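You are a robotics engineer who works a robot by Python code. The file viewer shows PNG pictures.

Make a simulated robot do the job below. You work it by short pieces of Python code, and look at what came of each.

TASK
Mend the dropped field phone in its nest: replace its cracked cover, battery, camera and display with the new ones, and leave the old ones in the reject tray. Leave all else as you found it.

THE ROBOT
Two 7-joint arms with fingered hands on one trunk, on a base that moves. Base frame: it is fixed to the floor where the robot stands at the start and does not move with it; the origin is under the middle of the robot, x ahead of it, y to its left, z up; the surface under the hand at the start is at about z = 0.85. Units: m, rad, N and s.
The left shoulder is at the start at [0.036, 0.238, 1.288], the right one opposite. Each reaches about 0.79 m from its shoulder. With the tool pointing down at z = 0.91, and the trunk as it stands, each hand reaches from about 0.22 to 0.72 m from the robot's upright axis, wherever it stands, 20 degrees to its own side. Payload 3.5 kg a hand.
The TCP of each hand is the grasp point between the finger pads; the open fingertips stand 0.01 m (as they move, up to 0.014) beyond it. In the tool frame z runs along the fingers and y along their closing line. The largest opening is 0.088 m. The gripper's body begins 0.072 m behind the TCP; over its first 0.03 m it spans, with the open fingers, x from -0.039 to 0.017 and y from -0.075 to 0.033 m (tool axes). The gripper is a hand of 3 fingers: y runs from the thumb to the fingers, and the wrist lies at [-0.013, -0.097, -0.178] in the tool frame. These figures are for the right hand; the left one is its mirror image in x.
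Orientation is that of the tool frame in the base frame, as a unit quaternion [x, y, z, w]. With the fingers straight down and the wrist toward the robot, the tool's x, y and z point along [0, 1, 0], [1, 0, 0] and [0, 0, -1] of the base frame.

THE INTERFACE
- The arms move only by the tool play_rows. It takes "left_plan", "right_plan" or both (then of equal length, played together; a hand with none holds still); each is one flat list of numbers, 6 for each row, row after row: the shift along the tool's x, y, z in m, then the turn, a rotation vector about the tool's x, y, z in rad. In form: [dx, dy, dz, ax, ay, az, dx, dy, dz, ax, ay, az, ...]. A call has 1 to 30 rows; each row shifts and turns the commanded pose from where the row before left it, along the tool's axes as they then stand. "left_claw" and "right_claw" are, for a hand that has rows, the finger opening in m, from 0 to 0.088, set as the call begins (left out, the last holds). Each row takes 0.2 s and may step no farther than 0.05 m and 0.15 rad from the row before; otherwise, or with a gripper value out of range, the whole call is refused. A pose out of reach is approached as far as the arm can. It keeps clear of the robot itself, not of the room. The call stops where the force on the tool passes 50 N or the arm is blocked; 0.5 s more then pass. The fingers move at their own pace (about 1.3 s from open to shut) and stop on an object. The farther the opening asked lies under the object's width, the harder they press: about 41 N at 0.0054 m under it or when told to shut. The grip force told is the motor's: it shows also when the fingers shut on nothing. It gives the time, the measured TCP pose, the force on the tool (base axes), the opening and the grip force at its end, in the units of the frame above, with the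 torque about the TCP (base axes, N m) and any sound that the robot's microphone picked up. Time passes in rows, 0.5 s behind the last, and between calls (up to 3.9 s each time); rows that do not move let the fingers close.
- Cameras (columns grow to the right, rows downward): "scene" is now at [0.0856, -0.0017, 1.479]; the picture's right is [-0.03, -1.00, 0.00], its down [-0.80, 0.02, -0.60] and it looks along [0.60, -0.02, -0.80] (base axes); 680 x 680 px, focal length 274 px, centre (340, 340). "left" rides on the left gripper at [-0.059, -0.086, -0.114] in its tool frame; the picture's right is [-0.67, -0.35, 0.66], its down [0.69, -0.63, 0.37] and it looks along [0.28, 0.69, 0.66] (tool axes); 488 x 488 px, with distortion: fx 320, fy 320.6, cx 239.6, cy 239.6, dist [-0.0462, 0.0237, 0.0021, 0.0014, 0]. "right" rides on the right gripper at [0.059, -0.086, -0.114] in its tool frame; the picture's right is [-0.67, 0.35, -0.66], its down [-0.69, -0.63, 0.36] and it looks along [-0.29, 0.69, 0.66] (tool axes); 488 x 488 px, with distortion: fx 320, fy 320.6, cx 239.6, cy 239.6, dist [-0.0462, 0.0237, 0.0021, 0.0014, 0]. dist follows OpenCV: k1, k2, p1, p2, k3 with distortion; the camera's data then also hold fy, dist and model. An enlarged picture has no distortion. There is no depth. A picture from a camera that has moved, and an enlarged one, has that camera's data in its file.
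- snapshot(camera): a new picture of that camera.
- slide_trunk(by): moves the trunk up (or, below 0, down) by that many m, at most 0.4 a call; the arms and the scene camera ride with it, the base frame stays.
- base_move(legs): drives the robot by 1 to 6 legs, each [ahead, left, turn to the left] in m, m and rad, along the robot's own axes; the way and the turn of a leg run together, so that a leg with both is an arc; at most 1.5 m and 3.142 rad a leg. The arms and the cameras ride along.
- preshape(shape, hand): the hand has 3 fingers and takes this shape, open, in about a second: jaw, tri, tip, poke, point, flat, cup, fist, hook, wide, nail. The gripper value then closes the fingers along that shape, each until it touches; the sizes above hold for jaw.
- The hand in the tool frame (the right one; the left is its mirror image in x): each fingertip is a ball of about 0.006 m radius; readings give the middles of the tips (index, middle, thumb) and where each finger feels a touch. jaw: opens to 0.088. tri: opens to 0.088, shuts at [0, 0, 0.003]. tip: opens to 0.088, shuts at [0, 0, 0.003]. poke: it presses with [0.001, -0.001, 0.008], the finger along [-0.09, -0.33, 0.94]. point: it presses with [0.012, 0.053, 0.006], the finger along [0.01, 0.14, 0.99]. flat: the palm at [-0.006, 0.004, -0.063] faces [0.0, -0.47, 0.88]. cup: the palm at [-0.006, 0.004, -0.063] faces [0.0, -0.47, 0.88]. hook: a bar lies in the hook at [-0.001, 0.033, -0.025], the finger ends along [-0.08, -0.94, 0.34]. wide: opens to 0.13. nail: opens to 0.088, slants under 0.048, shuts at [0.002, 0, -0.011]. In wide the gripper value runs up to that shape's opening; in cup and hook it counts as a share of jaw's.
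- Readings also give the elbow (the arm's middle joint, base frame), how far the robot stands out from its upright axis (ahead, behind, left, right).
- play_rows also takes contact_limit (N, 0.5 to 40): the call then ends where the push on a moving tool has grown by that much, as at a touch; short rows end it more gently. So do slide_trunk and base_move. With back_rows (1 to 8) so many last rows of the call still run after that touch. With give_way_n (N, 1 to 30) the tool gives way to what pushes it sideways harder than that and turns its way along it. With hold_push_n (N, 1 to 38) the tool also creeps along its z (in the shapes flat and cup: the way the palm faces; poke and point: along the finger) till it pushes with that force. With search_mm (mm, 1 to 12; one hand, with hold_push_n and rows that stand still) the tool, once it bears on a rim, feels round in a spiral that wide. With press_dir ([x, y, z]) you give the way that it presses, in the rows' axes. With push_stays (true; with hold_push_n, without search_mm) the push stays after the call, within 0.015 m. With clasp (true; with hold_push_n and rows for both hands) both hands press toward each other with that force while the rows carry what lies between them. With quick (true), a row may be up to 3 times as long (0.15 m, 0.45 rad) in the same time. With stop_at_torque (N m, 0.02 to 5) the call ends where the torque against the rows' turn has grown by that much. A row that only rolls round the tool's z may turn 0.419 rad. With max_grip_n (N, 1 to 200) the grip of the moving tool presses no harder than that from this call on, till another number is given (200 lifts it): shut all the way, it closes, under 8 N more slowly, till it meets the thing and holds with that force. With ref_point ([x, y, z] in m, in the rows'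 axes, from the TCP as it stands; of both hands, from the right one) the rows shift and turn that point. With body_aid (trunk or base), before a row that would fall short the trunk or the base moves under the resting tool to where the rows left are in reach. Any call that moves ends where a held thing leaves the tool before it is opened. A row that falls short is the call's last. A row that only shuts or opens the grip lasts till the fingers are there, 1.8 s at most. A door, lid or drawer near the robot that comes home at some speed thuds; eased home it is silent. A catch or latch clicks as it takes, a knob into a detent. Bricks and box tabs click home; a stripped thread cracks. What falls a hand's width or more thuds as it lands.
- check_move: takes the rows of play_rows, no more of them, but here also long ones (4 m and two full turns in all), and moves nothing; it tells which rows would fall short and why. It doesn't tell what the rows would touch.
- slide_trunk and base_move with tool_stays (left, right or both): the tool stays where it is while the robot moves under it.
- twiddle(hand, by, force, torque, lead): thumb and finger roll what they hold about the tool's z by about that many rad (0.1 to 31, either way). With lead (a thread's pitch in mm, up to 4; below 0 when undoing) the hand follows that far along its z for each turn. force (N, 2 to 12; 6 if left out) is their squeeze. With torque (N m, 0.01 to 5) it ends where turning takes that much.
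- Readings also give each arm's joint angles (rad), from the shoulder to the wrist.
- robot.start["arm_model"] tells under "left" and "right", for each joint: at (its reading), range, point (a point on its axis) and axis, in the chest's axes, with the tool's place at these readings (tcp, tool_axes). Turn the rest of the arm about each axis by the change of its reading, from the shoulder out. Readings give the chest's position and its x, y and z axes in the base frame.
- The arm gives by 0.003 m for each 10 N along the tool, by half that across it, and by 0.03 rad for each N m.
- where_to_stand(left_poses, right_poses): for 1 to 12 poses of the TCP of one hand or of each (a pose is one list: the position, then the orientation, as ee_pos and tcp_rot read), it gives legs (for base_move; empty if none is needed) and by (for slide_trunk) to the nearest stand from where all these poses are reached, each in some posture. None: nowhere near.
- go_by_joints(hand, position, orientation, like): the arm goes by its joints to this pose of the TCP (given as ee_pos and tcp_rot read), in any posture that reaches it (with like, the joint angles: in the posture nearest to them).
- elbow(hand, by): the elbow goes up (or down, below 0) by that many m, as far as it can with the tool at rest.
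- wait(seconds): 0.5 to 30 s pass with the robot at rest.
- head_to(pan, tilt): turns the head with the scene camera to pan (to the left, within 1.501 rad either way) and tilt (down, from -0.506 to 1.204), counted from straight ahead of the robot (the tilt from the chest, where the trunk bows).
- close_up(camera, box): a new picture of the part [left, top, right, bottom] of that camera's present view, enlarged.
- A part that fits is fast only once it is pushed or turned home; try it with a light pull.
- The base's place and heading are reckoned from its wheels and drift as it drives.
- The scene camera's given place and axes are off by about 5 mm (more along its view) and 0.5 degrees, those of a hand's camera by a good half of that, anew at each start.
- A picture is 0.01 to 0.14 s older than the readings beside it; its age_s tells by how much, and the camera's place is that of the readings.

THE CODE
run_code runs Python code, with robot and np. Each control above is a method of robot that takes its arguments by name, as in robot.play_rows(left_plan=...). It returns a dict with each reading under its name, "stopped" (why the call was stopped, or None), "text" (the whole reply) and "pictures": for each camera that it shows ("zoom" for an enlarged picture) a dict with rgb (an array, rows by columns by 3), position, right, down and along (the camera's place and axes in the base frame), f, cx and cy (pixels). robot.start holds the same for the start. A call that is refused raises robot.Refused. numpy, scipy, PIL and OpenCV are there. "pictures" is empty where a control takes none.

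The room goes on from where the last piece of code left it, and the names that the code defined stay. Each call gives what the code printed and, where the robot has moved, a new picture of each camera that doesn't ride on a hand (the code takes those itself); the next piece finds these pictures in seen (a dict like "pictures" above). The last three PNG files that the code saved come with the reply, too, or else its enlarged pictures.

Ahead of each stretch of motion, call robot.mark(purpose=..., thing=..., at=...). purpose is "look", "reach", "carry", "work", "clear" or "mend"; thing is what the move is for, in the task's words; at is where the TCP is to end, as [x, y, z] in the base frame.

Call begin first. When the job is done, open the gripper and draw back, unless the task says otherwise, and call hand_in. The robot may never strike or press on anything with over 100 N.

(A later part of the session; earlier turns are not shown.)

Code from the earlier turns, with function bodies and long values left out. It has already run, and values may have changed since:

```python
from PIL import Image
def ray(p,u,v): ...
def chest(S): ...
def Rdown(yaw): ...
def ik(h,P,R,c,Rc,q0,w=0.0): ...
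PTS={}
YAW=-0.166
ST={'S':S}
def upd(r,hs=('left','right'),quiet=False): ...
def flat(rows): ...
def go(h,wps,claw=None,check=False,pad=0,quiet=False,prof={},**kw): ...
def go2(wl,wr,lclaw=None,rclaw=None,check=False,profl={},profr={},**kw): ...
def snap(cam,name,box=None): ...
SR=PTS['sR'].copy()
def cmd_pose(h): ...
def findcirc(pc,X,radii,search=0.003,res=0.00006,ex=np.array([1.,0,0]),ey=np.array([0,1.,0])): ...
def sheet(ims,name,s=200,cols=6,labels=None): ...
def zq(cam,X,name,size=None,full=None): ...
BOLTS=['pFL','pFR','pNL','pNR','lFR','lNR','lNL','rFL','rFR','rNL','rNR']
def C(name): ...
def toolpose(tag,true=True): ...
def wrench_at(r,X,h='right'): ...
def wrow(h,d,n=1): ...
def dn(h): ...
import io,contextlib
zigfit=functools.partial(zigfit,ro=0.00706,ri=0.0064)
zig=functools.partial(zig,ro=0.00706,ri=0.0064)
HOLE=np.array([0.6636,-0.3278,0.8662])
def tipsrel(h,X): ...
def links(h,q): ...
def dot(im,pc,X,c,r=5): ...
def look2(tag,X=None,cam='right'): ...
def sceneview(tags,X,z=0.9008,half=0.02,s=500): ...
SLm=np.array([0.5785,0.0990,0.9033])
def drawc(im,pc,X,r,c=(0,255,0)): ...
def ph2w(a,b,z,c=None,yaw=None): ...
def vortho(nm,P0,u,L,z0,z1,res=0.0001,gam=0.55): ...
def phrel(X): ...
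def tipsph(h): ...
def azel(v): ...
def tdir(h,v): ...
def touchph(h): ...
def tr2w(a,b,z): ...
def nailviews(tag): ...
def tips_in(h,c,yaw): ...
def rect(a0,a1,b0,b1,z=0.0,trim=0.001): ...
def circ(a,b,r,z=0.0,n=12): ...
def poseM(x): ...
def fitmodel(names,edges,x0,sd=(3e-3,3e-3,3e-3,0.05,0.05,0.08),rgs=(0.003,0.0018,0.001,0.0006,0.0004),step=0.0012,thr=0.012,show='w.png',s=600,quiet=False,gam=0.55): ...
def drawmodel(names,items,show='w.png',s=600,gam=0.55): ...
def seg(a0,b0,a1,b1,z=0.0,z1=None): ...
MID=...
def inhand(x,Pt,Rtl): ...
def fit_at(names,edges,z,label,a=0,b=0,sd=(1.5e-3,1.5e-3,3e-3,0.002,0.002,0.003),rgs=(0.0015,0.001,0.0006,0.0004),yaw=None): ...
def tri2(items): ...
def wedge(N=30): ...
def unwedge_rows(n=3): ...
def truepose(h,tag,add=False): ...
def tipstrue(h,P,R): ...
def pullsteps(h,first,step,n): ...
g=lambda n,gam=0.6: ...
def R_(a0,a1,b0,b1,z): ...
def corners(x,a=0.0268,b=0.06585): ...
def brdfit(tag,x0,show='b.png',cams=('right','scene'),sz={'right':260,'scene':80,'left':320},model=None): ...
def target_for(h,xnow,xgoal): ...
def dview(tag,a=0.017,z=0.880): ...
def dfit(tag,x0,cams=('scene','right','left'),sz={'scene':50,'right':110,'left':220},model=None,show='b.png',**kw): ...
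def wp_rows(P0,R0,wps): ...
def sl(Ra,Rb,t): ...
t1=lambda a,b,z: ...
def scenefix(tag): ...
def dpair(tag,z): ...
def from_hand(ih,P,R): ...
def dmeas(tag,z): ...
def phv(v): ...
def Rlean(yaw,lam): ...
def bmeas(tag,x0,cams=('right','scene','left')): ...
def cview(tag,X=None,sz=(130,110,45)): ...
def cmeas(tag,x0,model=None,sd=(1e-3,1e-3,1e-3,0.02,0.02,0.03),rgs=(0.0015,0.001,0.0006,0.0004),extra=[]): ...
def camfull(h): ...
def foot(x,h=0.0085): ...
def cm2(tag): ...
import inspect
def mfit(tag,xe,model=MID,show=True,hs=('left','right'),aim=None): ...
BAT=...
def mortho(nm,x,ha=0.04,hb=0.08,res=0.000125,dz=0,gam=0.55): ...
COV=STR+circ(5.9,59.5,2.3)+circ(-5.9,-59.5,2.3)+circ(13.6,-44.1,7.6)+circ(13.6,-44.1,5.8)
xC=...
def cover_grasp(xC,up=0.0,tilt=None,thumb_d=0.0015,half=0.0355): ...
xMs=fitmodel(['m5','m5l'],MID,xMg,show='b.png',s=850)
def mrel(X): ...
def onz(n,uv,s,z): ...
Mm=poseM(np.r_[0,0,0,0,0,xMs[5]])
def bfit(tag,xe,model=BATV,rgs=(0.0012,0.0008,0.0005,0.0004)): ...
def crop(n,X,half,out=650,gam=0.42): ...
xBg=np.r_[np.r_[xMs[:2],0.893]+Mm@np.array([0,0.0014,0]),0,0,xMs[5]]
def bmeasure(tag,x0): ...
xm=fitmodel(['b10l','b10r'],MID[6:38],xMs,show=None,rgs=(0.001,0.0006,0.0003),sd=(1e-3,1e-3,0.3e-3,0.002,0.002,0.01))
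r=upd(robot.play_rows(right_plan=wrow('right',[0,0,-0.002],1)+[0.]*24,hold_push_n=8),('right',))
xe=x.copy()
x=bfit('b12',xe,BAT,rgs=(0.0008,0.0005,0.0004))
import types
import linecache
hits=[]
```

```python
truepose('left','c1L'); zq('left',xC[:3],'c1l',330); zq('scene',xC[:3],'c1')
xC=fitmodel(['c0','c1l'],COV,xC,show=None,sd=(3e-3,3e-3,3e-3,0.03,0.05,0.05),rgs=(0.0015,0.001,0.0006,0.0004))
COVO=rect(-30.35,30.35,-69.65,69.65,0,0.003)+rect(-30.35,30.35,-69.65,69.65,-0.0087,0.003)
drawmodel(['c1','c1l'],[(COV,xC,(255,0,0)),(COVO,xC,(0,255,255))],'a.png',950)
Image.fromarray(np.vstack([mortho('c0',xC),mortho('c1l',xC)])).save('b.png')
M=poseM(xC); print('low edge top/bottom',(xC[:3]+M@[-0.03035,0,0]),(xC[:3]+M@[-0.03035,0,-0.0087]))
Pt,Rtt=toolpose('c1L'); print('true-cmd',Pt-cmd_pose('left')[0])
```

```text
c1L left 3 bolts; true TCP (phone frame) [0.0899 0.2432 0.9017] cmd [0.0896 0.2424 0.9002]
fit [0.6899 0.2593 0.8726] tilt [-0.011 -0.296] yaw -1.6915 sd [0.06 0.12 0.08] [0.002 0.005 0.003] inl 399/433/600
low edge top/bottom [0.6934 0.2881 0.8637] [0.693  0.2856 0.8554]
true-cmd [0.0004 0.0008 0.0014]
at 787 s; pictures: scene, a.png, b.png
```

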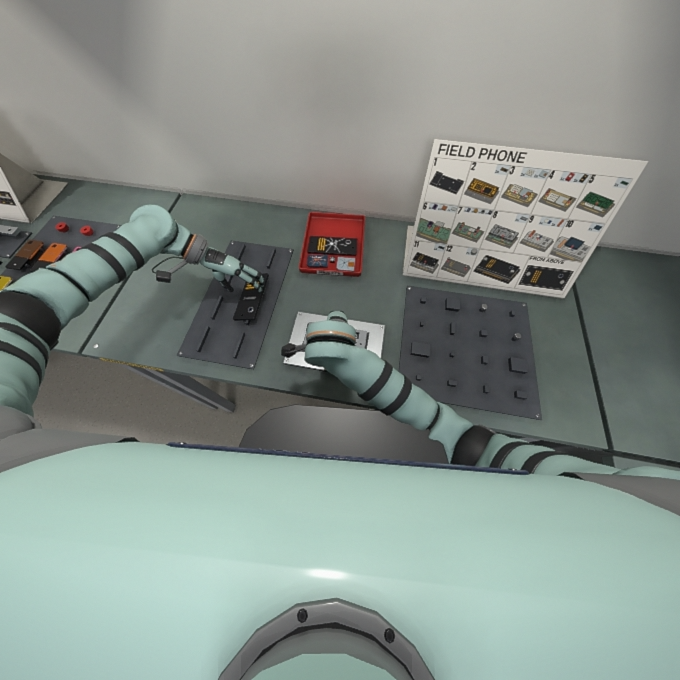

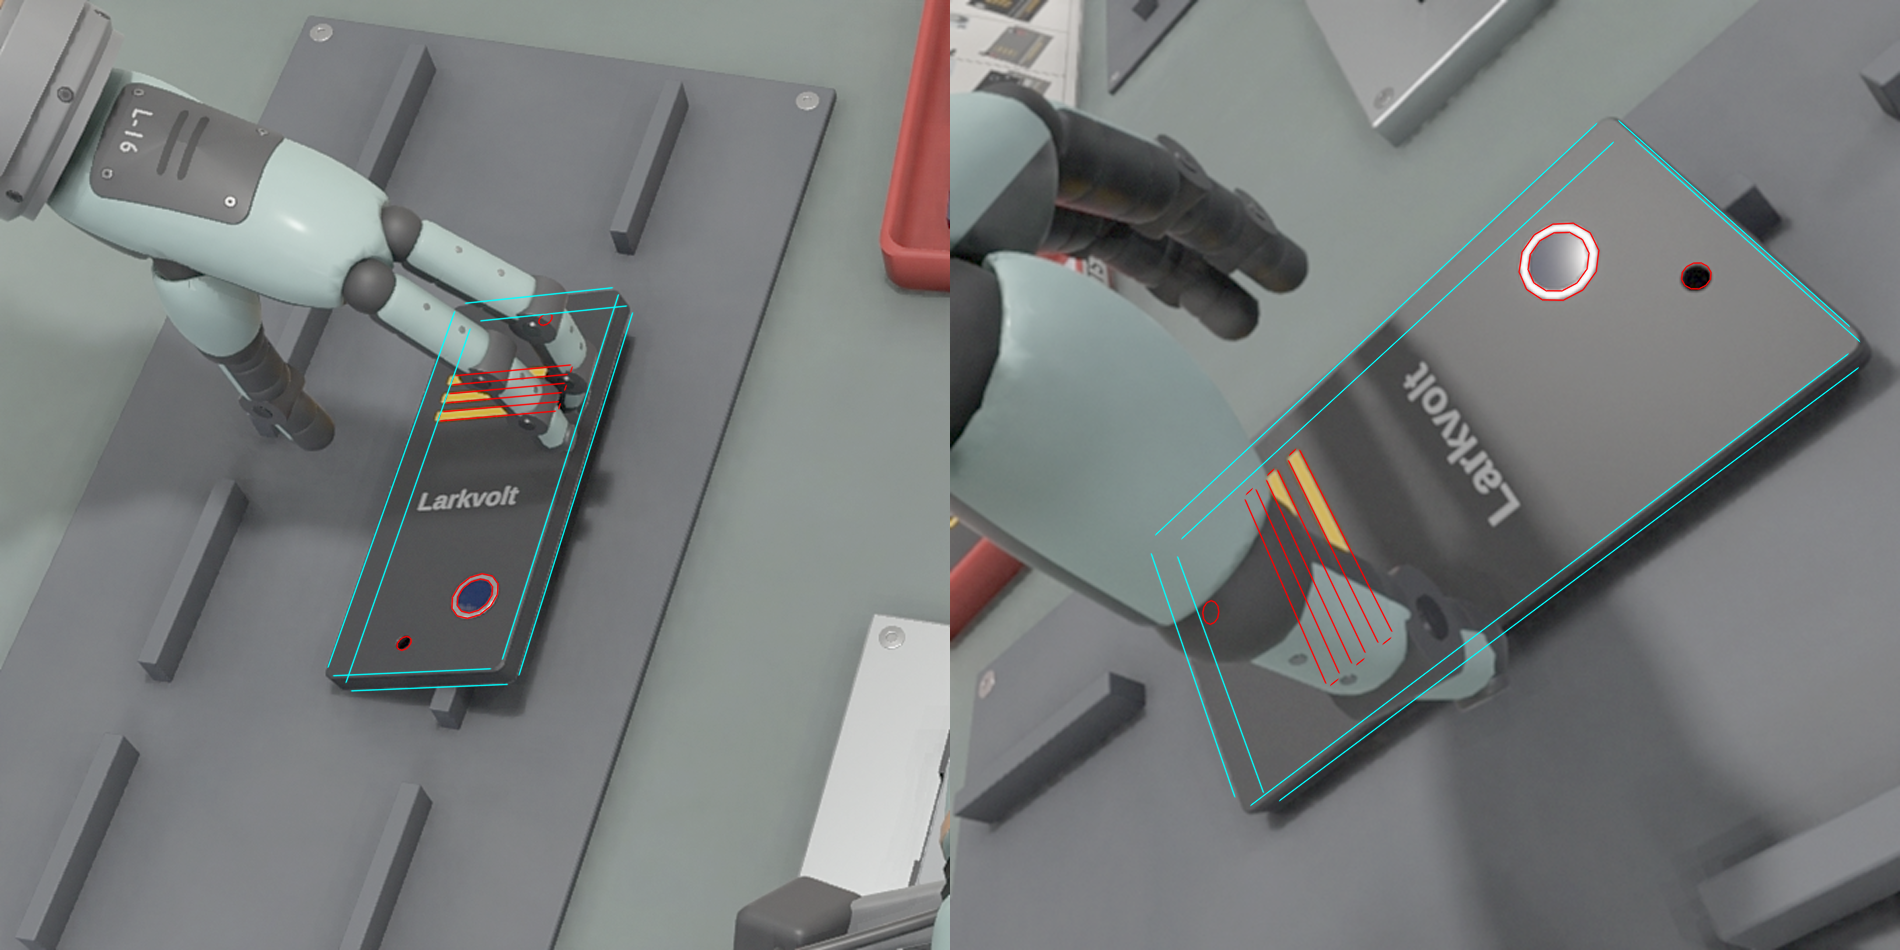

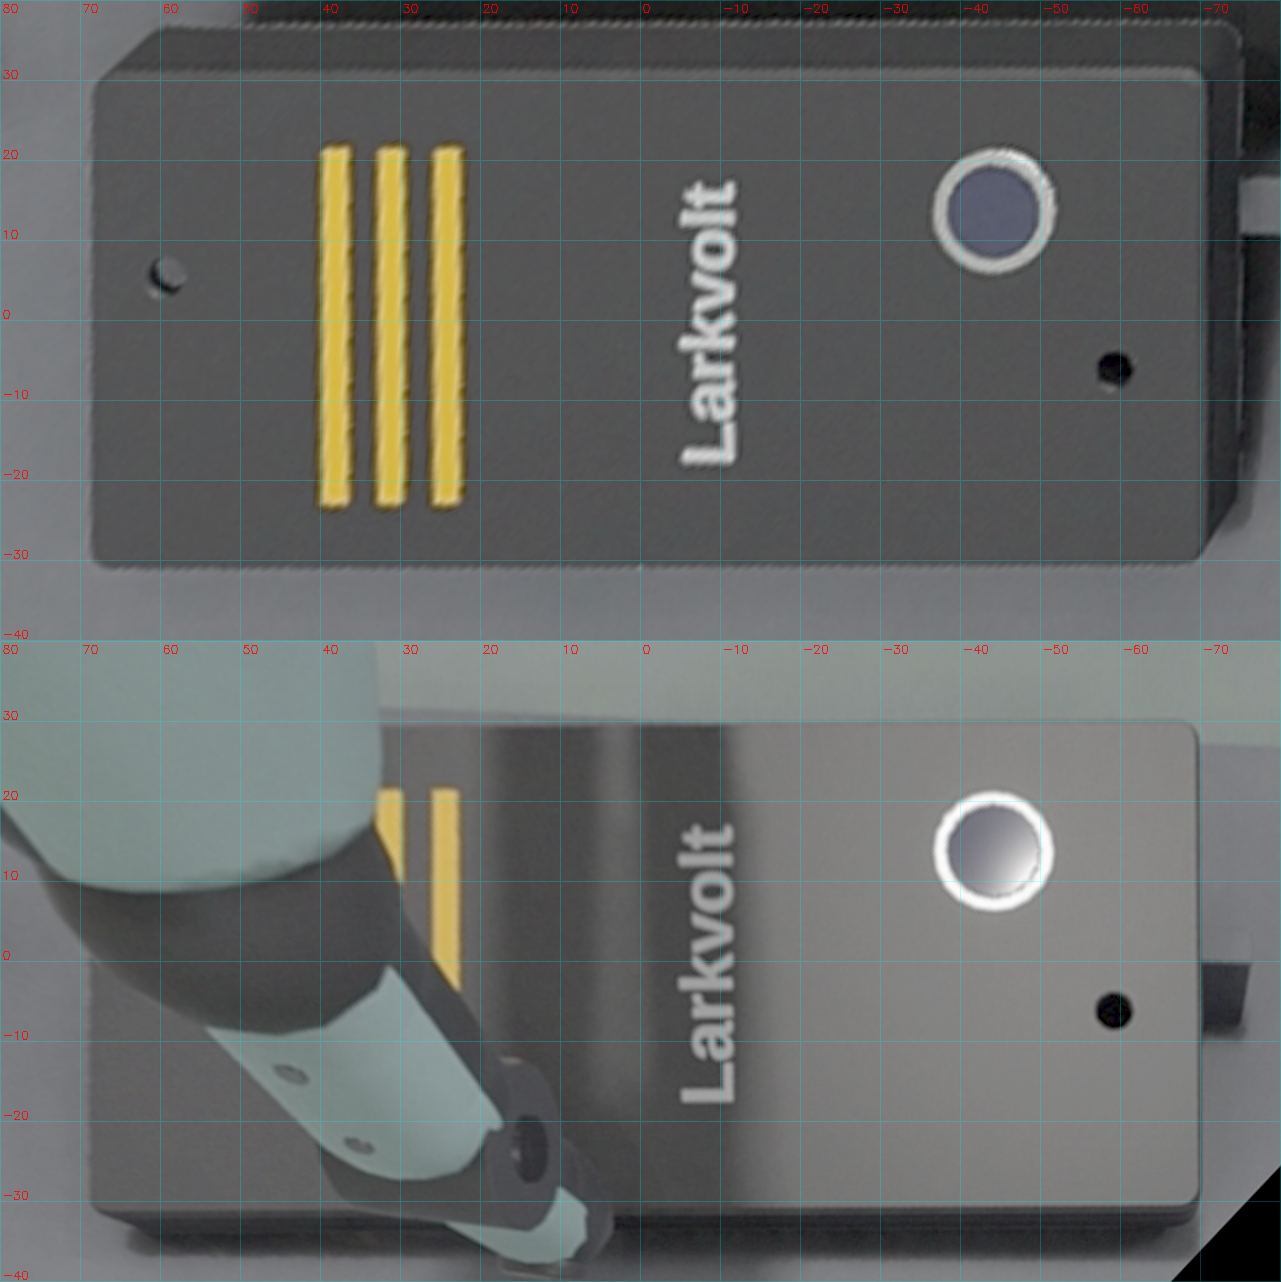

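```python
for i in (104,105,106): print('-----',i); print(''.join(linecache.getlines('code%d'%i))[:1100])
print({k:v.round(3) for k,v in PTS.items() if k not in BOLTS})
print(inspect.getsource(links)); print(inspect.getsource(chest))
P0,R0=cmd_pose('right')
for yw in (1.5,1.7):
    wr=[(P0+[0,0,0.045],R0),(np.r_[HOLE[:2],0.935],Rdown(yw)),(np.r_[HOLE[:2],0.900],Rdown(yw))]
    go('right',wr,check=True)
```

```text
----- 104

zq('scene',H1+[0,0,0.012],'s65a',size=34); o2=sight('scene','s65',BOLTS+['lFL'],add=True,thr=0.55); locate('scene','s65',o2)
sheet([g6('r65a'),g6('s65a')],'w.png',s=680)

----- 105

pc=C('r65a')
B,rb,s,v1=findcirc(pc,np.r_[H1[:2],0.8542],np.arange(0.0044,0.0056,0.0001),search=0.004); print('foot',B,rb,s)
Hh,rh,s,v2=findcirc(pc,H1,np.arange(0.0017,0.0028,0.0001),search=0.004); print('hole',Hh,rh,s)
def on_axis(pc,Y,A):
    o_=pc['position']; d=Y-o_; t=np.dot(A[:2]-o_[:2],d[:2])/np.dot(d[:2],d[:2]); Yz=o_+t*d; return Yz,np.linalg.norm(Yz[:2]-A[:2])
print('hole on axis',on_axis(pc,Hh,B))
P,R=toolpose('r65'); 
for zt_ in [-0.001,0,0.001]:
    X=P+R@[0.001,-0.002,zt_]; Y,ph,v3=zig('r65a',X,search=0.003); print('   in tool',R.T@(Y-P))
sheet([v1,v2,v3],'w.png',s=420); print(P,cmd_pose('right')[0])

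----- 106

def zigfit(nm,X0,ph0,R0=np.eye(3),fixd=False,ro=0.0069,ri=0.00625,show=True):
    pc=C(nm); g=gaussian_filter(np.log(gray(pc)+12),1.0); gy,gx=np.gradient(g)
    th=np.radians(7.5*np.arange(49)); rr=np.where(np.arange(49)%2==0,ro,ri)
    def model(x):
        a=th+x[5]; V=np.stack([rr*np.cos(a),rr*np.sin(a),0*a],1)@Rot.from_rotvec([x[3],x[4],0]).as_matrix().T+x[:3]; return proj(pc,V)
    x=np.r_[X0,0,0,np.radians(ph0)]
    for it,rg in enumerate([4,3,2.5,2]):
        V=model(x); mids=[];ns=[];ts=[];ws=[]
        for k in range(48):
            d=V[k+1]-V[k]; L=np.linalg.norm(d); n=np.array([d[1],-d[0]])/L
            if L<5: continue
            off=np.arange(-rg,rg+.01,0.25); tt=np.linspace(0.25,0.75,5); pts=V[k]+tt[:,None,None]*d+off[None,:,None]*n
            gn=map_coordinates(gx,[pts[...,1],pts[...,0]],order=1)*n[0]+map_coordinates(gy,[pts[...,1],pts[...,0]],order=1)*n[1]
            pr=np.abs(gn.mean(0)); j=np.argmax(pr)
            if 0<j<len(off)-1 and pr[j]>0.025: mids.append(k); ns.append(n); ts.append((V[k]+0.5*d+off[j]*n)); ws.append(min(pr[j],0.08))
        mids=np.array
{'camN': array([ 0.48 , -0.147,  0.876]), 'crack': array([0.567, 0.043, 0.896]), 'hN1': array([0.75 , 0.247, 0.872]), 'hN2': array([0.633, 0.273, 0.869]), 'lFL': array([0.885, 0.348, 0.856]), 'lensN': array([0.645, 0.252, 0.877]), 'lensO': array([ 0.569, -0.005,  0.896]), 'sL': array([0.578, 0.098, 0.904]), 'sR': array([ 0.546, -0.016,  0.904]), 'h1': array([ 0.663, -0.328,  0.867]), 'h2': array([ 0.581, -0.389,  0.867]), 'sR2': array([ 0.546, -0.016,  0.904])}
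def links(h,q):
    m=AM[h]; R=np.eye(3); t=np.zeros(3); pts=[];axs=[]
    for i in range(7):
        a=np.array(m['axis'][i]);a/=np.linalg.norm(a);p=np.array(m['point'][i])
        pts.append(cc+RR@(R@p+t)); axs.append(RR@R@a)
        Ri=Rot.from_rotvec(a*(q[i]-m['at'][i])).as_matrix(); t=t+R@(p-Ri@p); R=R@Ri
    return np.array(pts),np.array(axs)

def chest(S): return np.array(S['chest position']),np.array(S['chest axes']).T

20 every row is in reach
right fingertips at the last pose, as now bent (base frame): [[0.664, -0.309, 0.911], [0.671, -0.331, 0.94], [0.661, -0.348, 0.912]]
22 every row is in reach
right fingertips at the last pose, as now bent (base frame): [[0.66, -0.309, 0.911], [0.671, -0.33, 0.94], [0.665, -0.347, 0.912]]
at 787 s; pictures: scene
```

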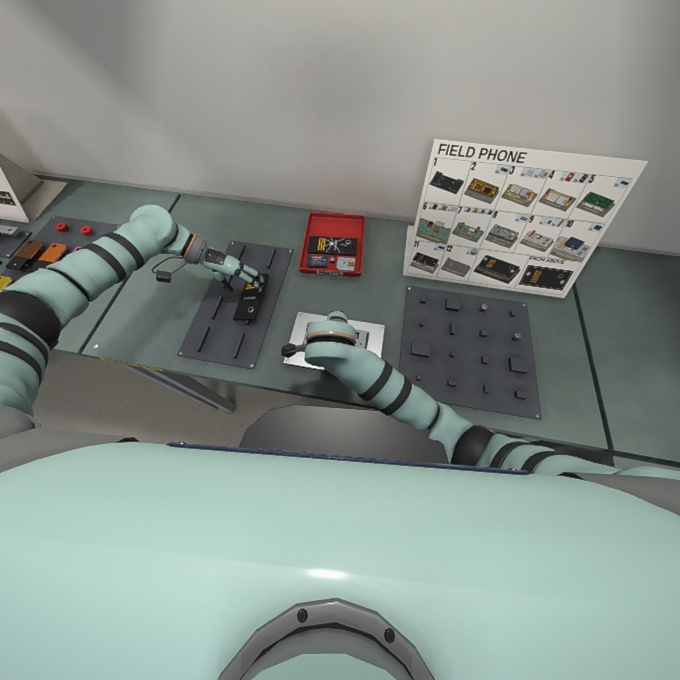

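```python
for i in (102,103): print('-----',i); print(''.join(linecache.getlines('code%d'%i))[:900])
snap('scene','sc9')
BL=onz('sc9',(403,275),680,0.852); BR=onz('sc9',(566,298),680,0.852); print(BL,BR)
u=(BR-BL)/np.linalg.norm(BR-BL); pc=C('sc9')
for B,uv in ((BL,(433,140)),(BR,(647,161))):
    o,d=ray(pc,*uv); t=np.dot(B-o,u)/np.dot(d,u); print('top',o+t*d)
cc,RR=chest(ST['S'])
for yw in (1.0,1.3,1.6):
    q,ep,er,mg=ik('right',np.r_[HOLE[:2],0.89],Rdown(yw),cc,RR,np.array([0.27,0.61,-0.75,1.64,1.5,-0.82,0.5])); print(yw,q.round(2),links('right',q)[0][3:].round(3).tolist())
```

```text
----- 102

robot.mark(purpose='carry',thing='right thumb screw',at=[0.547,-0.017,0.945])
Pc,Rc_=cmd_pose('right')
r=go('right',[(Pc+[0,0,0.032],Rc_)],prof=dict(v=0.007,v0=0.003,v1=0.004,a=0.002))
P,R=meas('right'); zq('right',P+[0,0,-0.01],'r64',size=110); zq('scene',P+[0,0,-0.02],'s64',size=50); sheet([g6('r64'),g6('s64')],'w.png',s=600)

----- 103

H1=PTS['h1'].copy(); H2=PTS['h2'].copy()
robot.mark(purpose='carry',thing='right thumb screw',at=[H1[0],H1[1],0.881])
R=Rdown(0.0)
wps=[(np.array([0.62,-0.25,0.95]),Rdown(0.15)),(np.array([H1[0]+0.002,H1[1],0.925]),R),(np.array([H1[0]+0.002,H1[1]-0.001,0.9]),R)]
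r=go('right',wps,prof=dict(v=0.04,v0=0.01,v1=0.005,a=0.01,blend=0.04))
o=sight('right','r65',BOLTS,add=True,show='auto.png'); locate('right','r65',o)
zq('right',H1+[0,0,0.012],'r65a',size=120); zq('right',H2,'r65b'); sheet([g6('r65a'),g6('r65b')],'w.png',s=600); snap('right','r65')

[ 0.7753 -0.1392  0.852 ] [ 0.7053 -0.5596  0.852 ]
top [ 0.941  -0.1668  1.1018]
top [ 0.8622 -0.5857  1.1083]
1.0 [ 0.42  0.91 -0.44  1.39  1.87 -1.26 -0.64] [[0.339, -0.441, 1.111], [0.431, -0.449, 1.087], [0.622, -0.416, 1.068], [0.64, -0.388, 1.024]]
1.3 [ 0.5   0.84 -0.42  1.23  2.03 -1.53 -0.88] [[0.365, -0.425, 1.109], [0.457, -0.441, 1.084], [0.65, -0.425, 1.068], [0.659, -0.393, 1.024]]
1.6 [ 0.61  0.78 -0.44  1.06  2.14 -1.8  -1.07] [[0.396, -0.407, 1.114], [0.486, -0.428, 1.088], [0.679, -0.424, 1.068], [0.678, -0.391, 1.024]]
at 787 s; pictures: sc9.png
```

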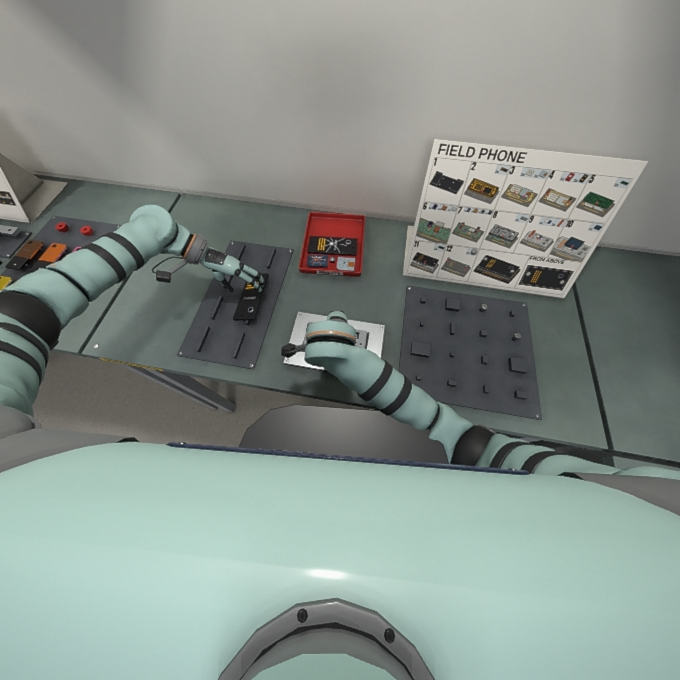

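```python
offL=toolpose('c1L')[0]-cmd_pose('left')[0]
def cover_grasp2(xC,up,gap=0.002,claw=0.0645,thumb_d=0.0003):
    M=poseM(xC); R=poseM(np.r_[xC[:3],xC[3],xC[4]+0.05,xC[5]])@Rdown(0)
    T=xC[:3]+M@np.array([-0.03645-gap,-0.0007,-thumb_d])
    P=T-R@np.array([0,-(claw/2+0.0068),0.0029])
    return P-R[:,2]*up-offL*[1,1,0.5],R
PG1,RG=cover_grasp2(xC,0.011); print(PG1)
P0,R0=cmd_pose('right')
wr=[(P0+[0,0,0.045],R0),(np.r_[HOLE[:2],0.935],Rdown(1.6)),(np.r_[HOLE[:2],0.900],Rdown(1.6))]
robot.mark(purpose='reach',thing='new cover (left hand) and the right thumb screw in its holder (right hand)',at=[float(v) for v in cover_grasp2(xC,0)[0]])
r=go2([(PG1,RG)],wr,lclaw=0.0645,profr=dict(v=0.04,v0=0.008,v1=0.006,a=0.01,blend=0.03))
print([l for l in r['text'].split('\n') if 'heard' in l])
truepose('left','c2L'); truepose('right','c2R'); zq('left',xC[:3],'c2l',330); zq('scene',xC[:3],'c2')
xC2=fitmodel(['c2','c2l'],COV,xC,show=None,sd=(2e-3,2e-3,1e-3,0.01,0.01,0.02),rgs=(0.001,0.0006,0.0004))
Pt,Rtt=toolpose('c2L'); T=Pt+np.array(r['left_fingertips'])@Rtt.T; print('tips in cover frame',((T-xC[:3])@poseM(xC)*1000).round(1))
zq('scene',ph2w(0,0,0.89),'m6'); zq('left',ph2w(0,0,0.89),'m6l',130); zq('right',ph2w(0,0,0.89),'m6r',100)
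xMs=fitmodel(['m6','m6l'],MID[6:38],xMs,show=None,rgs=(0.0012,0.0007,0.0004)); print(phrel(xMs[:3]),xMs[5]-YAW)
xb=fitmodel(['m6','m6l'],BAT,np.r_[xMs[:3]+Mm@[0,0.0013,0],0,0,xMs[5]],show=None,rgs=(0.001,0.0006,0.0004))
sheet([g('m6'),g('m6l'),g('m6r')],'a.png',650,3)
```

```text
[0.6893 0.2608 0.8833]
t 791.1 stopped: None
left [0.6901 0.2608 0.8838] yaw -1.690 zax [-0.044 -0.238 -0.97 ] F [-0.3, -0.6, 0.9] T [0.01, 0.0, -0.02] w 0.0668 gf 0.0 q [ 0.68  0.86 -0.8   1.08  2.51 -1.5  -1.26] tips [[-0.0054, 0.0378, 0.004], [0.0083, 0.0374, 0.0034], [0.0006, -0.0388, 0.0024]]
right [ 0.6642 -0.3283  0.901 ] yaw 1.597 zax [-0.002  0.002 -1.   ] F [0.4, -0.1, -0.7] T [-0.01, -0.01, -0.01] w 0.0269 gf 0.1 q [ 0.65  0.88 -0.59  1.12  2.24 -1.7  -1.09] tips [[0.0009, 0.02, -0.0096], [-0.0069, -0.0033, -0.0395], [0.0008, -0.0193, -0.0117]]
  | left joints allow a turn about the tool's z of: [2.967, -1.047]
  | right joints allow a turn about the tool's z of: [4.189, -2.967]
[]
c2L left 3 bolts; true TCP (phone frame) [0.0906 0.2381 0.8843] cmd [0.0899 0.2381 0.8831]
c2R right 1 bolts; true TCP (phone frame) [ 0.1616 -0.3477  0.9018] cmd [ 0.1607 -0.3471  0.9   ]
fit [0.6898 0.2592 0.8727] tilt [-0.008 -0.297] yaw -1.6935 sd [0.08 0.28 0.1 ] [0.003 0.009 0.006] inl 209/253/600
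tips in cover frame [[ 39.3  -4.6   5.8]
 [ 38.9   9.1   6.4]
 [-37.1   1.3  11.4]]
fit [0.5628 0.0415 0.8935] tilt [0.001 0.001] yaw -0.1712 sd [0.08 0.08 0.06] [0.001 0.004 0.002] inl 218/292/300
[0.0004 0.0005 0.8935] -0.005158034386677363
fit [0.5633 0.0426 0.8935] tilt [-0.002 -0.002] yaw -0.1875 sd [0.07 0.11 0.05] [0.002 0.004 0.004] inl 182/289/304
at 791 s; pictures: scene, a.png
```

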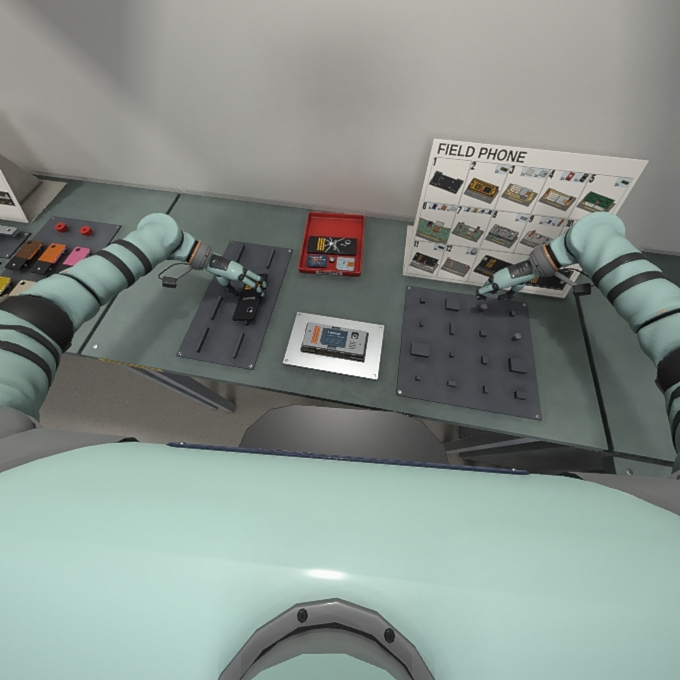

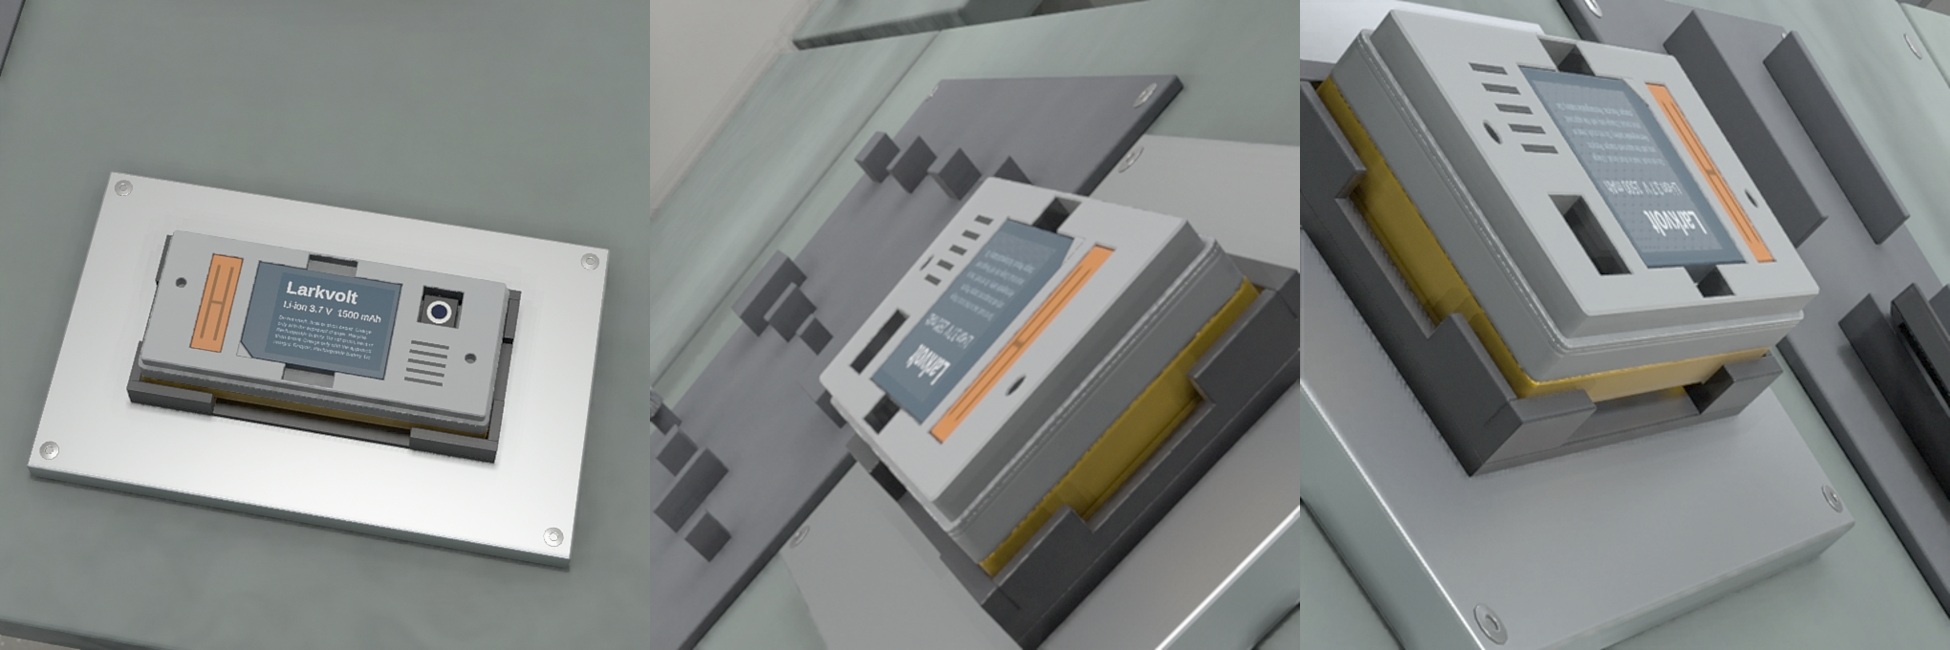

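```python
rows=[0,-0.0002,0.003,0,0,0]*2+[0,0,0.002,0,0,0]*2+[0,0,0.001,0,0,0]*4
r=upd(robot.play_rows(left_plan=rows,contact_limit=2.5),('left',))
def covtips(tag,x):
    with contextlib.redirect_stdout(io.StringIO()): truepose('left',tag)
    r=ST['S']; Pt,Rtt=toolpose(tag); f=lambda t:((Pt+np.array(t)@Rtt.T-x[:3])@poseM(x)*1000).round(1).tolist()
    print('tips',f(r['left_fingertips']),'touch',[None if t is None else f(t) for t in r.get('left_touch',[])])
covtips('c3L',xC); zq('left',xC[:3],'c3l',330); zq('scene',xC[:3],'c3')
x=fitmodel(['c3','c3l'],COV,xC,show='a.png',s=800,sd=(2e-3,2e-3,1e-3,0.01,0.02,0.02),rgs=(0.001,0.0006,0.0004))
```

```text
t 792.8 stopped: stopped in row 6 (left hand): the force on the tool changed by as much as was asked; the commanded pose now lies on the row's line, as far along as the tool got
left [0.69   0.2579 0.8742] yaw -1.690 zax [-0.042 -0.236 -0.971] F [-0.2, 0.3, 1.7] T [0.08, -0.03, 0.0] w 0.0663 gf 0.1 q [ 0.67  0.84 -0.8   1.06  2.5  -1.49 -1.27] tips [[-0.0054, 0.0378, 0.004], [0.0083, 0.0374, 0.0034], [0.0006, -0.0388, 0.0024]]
  | left_touch: [-, -, [-0.003, -0.0437, 0.0088]]
  | left joints allow a turn about the tool's z of: [2.793, -1.047]
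  | stopped in row 6 (left hand): the force on the tool changed by as much as was asked; the commanded pose now lies on the row's line, as far along as the tool got
tips [[39.4, -5.3, -4.0], [39.0, 8.4, -3.4], [-37.0, 0.5, 1.8]] touch [None, None, [-42.2, -3.1, -4.4]]
fit [0.6897 0.2583 0.8729] tilt [-0.01  -0.303] yaw -1.6958 sd [0.07 0.18 0.1 ] [0.003 0.009 0.004] inl 174/223/600
at 793 s; pictures: scene, a.png
```

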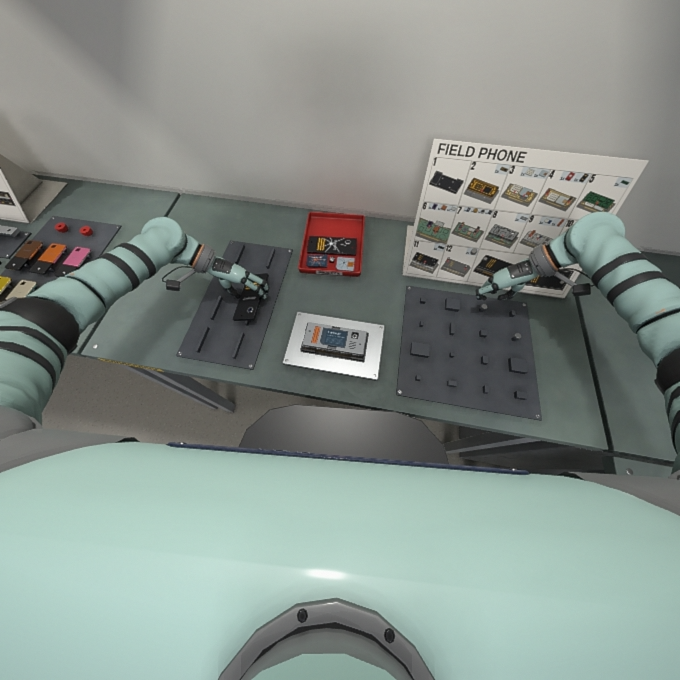

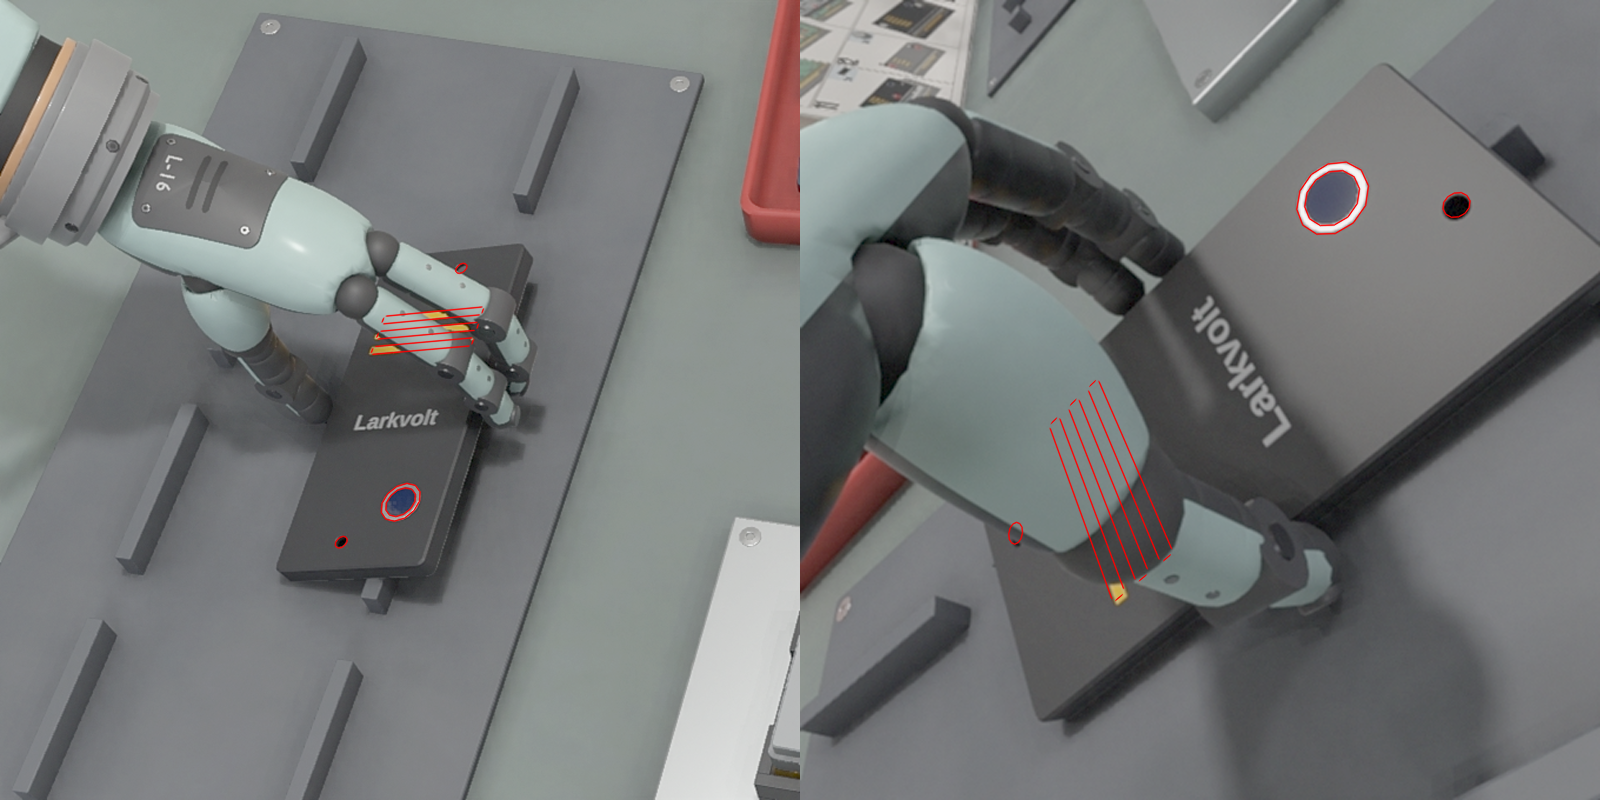

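```python
r=upd(robot.play_rows(left_plan=[0.]*18,left_claw=0.0,max_grip_n=5,hold_push_n=3,press_dir=dn('left')),('left',))
with contextlib.redirect_stdout(io.StringIO()): truepose('left','c4L')
zq('left',xC[:3],'c4l',330); zq('scene',xC[:3],'c4')
x=fitmodel(['c4','c4l'],COV,x,show='a.png',s=800,sd=(2e-3,2e-3,1e-3,0.01,0.03,0.02),rgs=(0.002,0.001,0.0006,0.0004))
covtips('c4L',x)
T=x[:3]+poseM(x)@[-0.033,0,0]; zq('left',T,'t1'); zq('scene',T,'t2',40); sheet([g('t1',0.45),g('t2',0.45)],'b.png',700,2)
```

```text
t 794.5 stopped: None
left [0.6889 0.2566 0.8728] yaw -1.690 zax [-0.042 -0.236 -0.971] F [-0.4, -0.1, 3.8] T [0.15, 0.02, 0.01] w 0.0574 gf 5.0 q [ 0.67  0.84 -0.8   1.06  2.5  -1.49 -1.28] tips [[-0.0048, 0.0352, 0.0029], [0.0097, 0.0351, 0.0026], [0.0004, -0.0359, 0.0029]]
  | left_mean force: [-0.71, 0.08, 3.66]
  | left_touch: [[-0.0048, 0.0301, 0.0035], [0.009, 0.0299, 0.0038], [-0.0006, -0.0348, 0.0048]]
  | right_mean force: [-0.37, -0.05, 0.12]
  | left joints allow a turn about the tool's z of: [2.793, -1.047]
fit [0.6896 0.2575 0.873 ] tilt [-0.011 -0.31 ] yaw -1.6947 sd [0.07 0.19 0.1 ] [0.003 0.009 0.004] inl 174/208/600
tips [[34.7, -4.2, -3.8], [34.6, 10.3, -3.5], [-36.2, 0.7, 1.1]] touch [[29.6, -4.3, -4.0], [29.3, 9.5, -4.3], [-35.2, -0.3, -0.9]]
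at 795 s; pictures: scene, a.png, b.png
```

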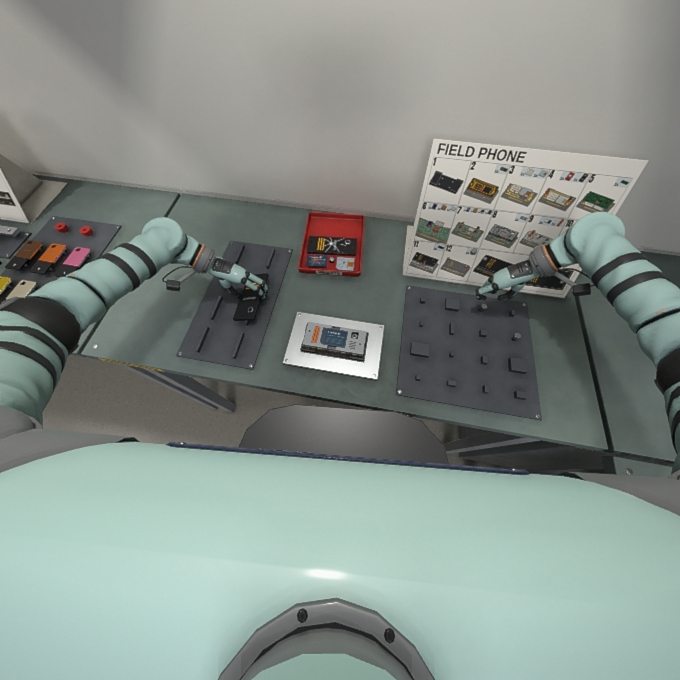

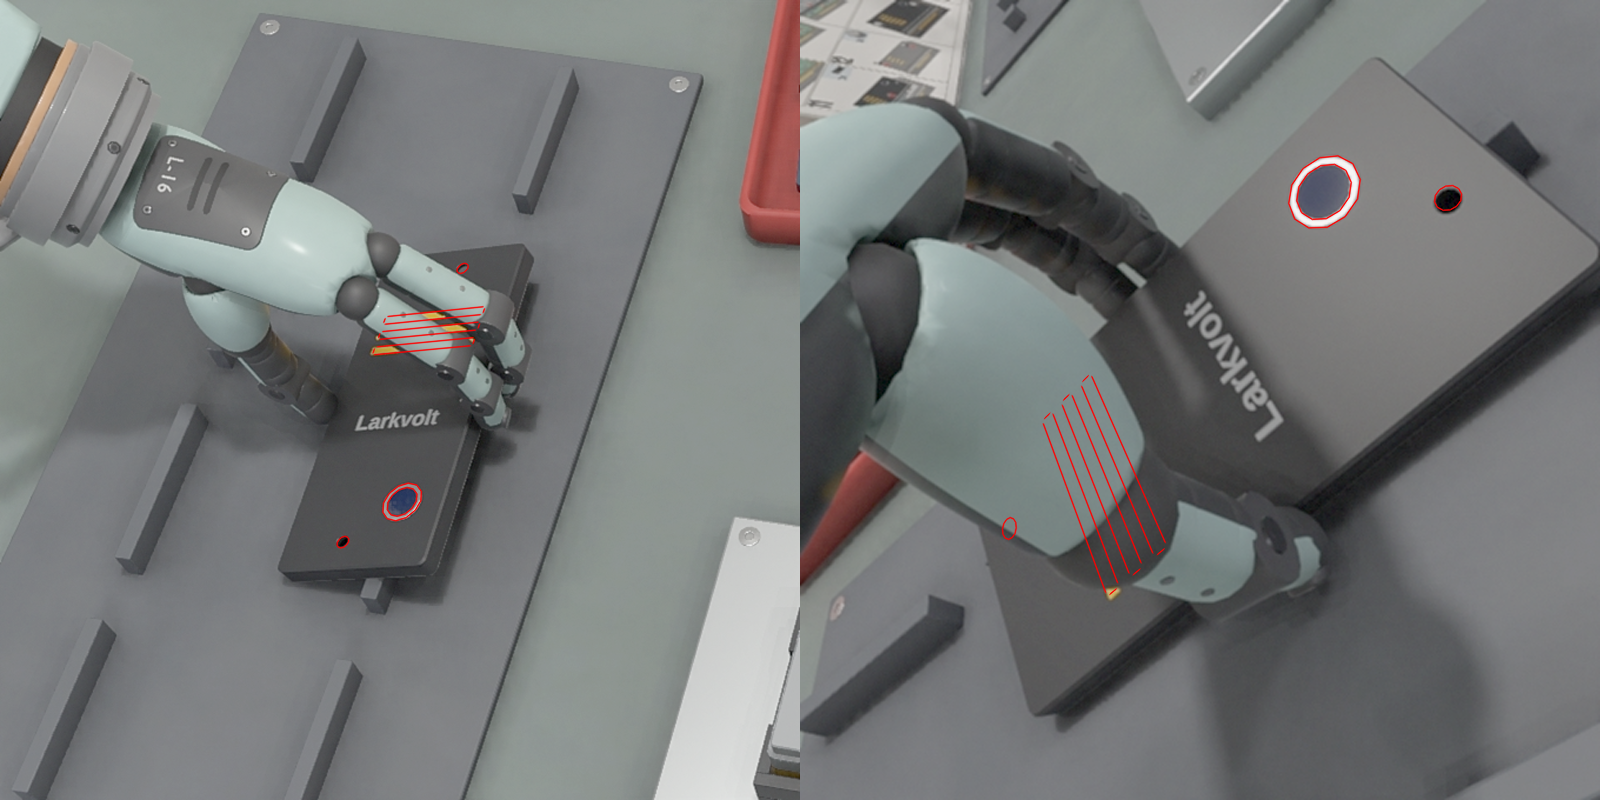

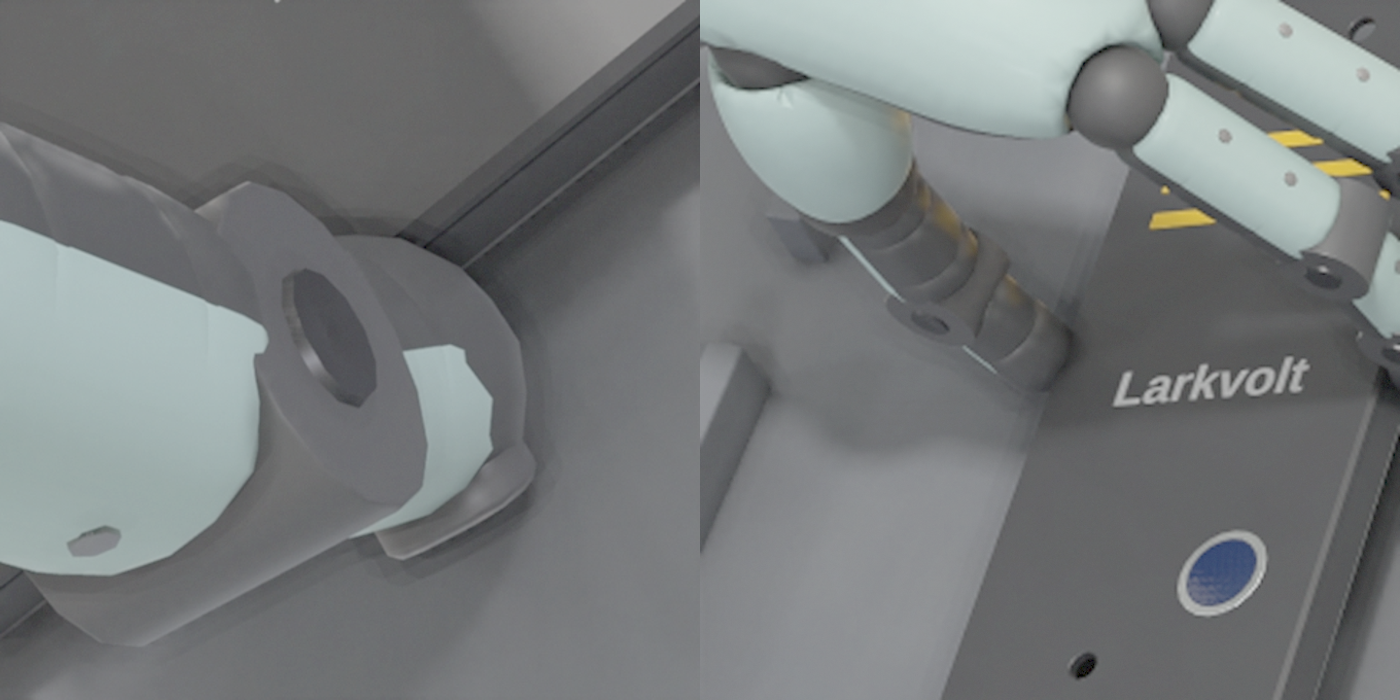

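```python
x4=x.copy(); ih4=inhand(x4,*toolpose('c4L')); print(ih4[0])
robot.mark(purpose='carry',thing='new cover',at=[float(xMs[0]),float(xMs[1]),0.897])
Pm,Rm=toolpose('c4L'); P0,R0=cmd_pose('left'); xg=x4.copy(); xg[3:5]=0; xg[2]=0.8795; xg[:3]+=poseM(xg)@[0.004,0,0]
D=poseM(xg)@poseM(x4).T; Pt=xg[:3]+D@(Pm-x4[:3])-offL*[1,1,0.7]; Rt_=D@R0
wps=[(P0+(Pt-P0)*t+[0,0,0.003*np.sin(np.pi*t)],sl(R0,Rt_,u)) for t,u in ((0.25,0.05),(0.5,0.3),(0.75,0.65),(0.92,0.9),(1,1))]
r=upd(robot.play_rows(left_plan=flat(wp_rows(P0,R0,wps))),('left',))
with contextlib.redirect_stdout(io.StringIO()): truepose('left','c5L')
zq('left',xg[:3],'c5l',330); zq('scene',xg[:3],'c5')
x=fitmodel(['c5','c5l'],COV,from_hand(ih4,*toolpose('c5L')),show='a.png',s=800,sd=(2e-3,2e-3,2e-3,0.03,0.03,0.02),rgs=(0.002,0.001,0.0006,0.0004))
covtips('c5L',x); print(inhand(x,*toolpose('c5L'))[0])
```

```text
[-0.0004  0.0003  0.0015]
t 795.8 stopped: stopped in row 5 (left hand): the held thing left the tool; the commanded pose is now the measured one
left [0.6888 0.2542 0.8813] yaw -1.691 zax [-0.009 -0.042 -0.999] F [0.1, 0.2, -0.1] T [0.0, -0.01, 0.03] w 0.0309 gf 0.1 q [ 0.71  0.91 -0.88  1.26  2.26 -1.36 -1.09] tips [[-0.0045, 0.021, 0.0031], [0.0086, 0.0207, 0.0034], [-0.0001, -0.0216, 0.0033]]
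  | left joints allow a turn about the tool's z of: [3.142, -0.873]
  | stopped in row 5 (left hand): the held thing left the tool; the commanded pose is now the measured one
fit [0.6891 0.2524 0.8815] tilt [-0.005 -0.119] yaw -1.6879 sd [0.5  0.25 0.46] [0.006 0.017 0.006] inl 41/78/600
tips [[19.6, -4.0, -4.3], [19.3, 9.1, -4.5], [-22.9, 0.5, -1.2]] touch []
[-0.0006  0.0011  0.0003]
at 796 s; pictures: scene, a.png
```

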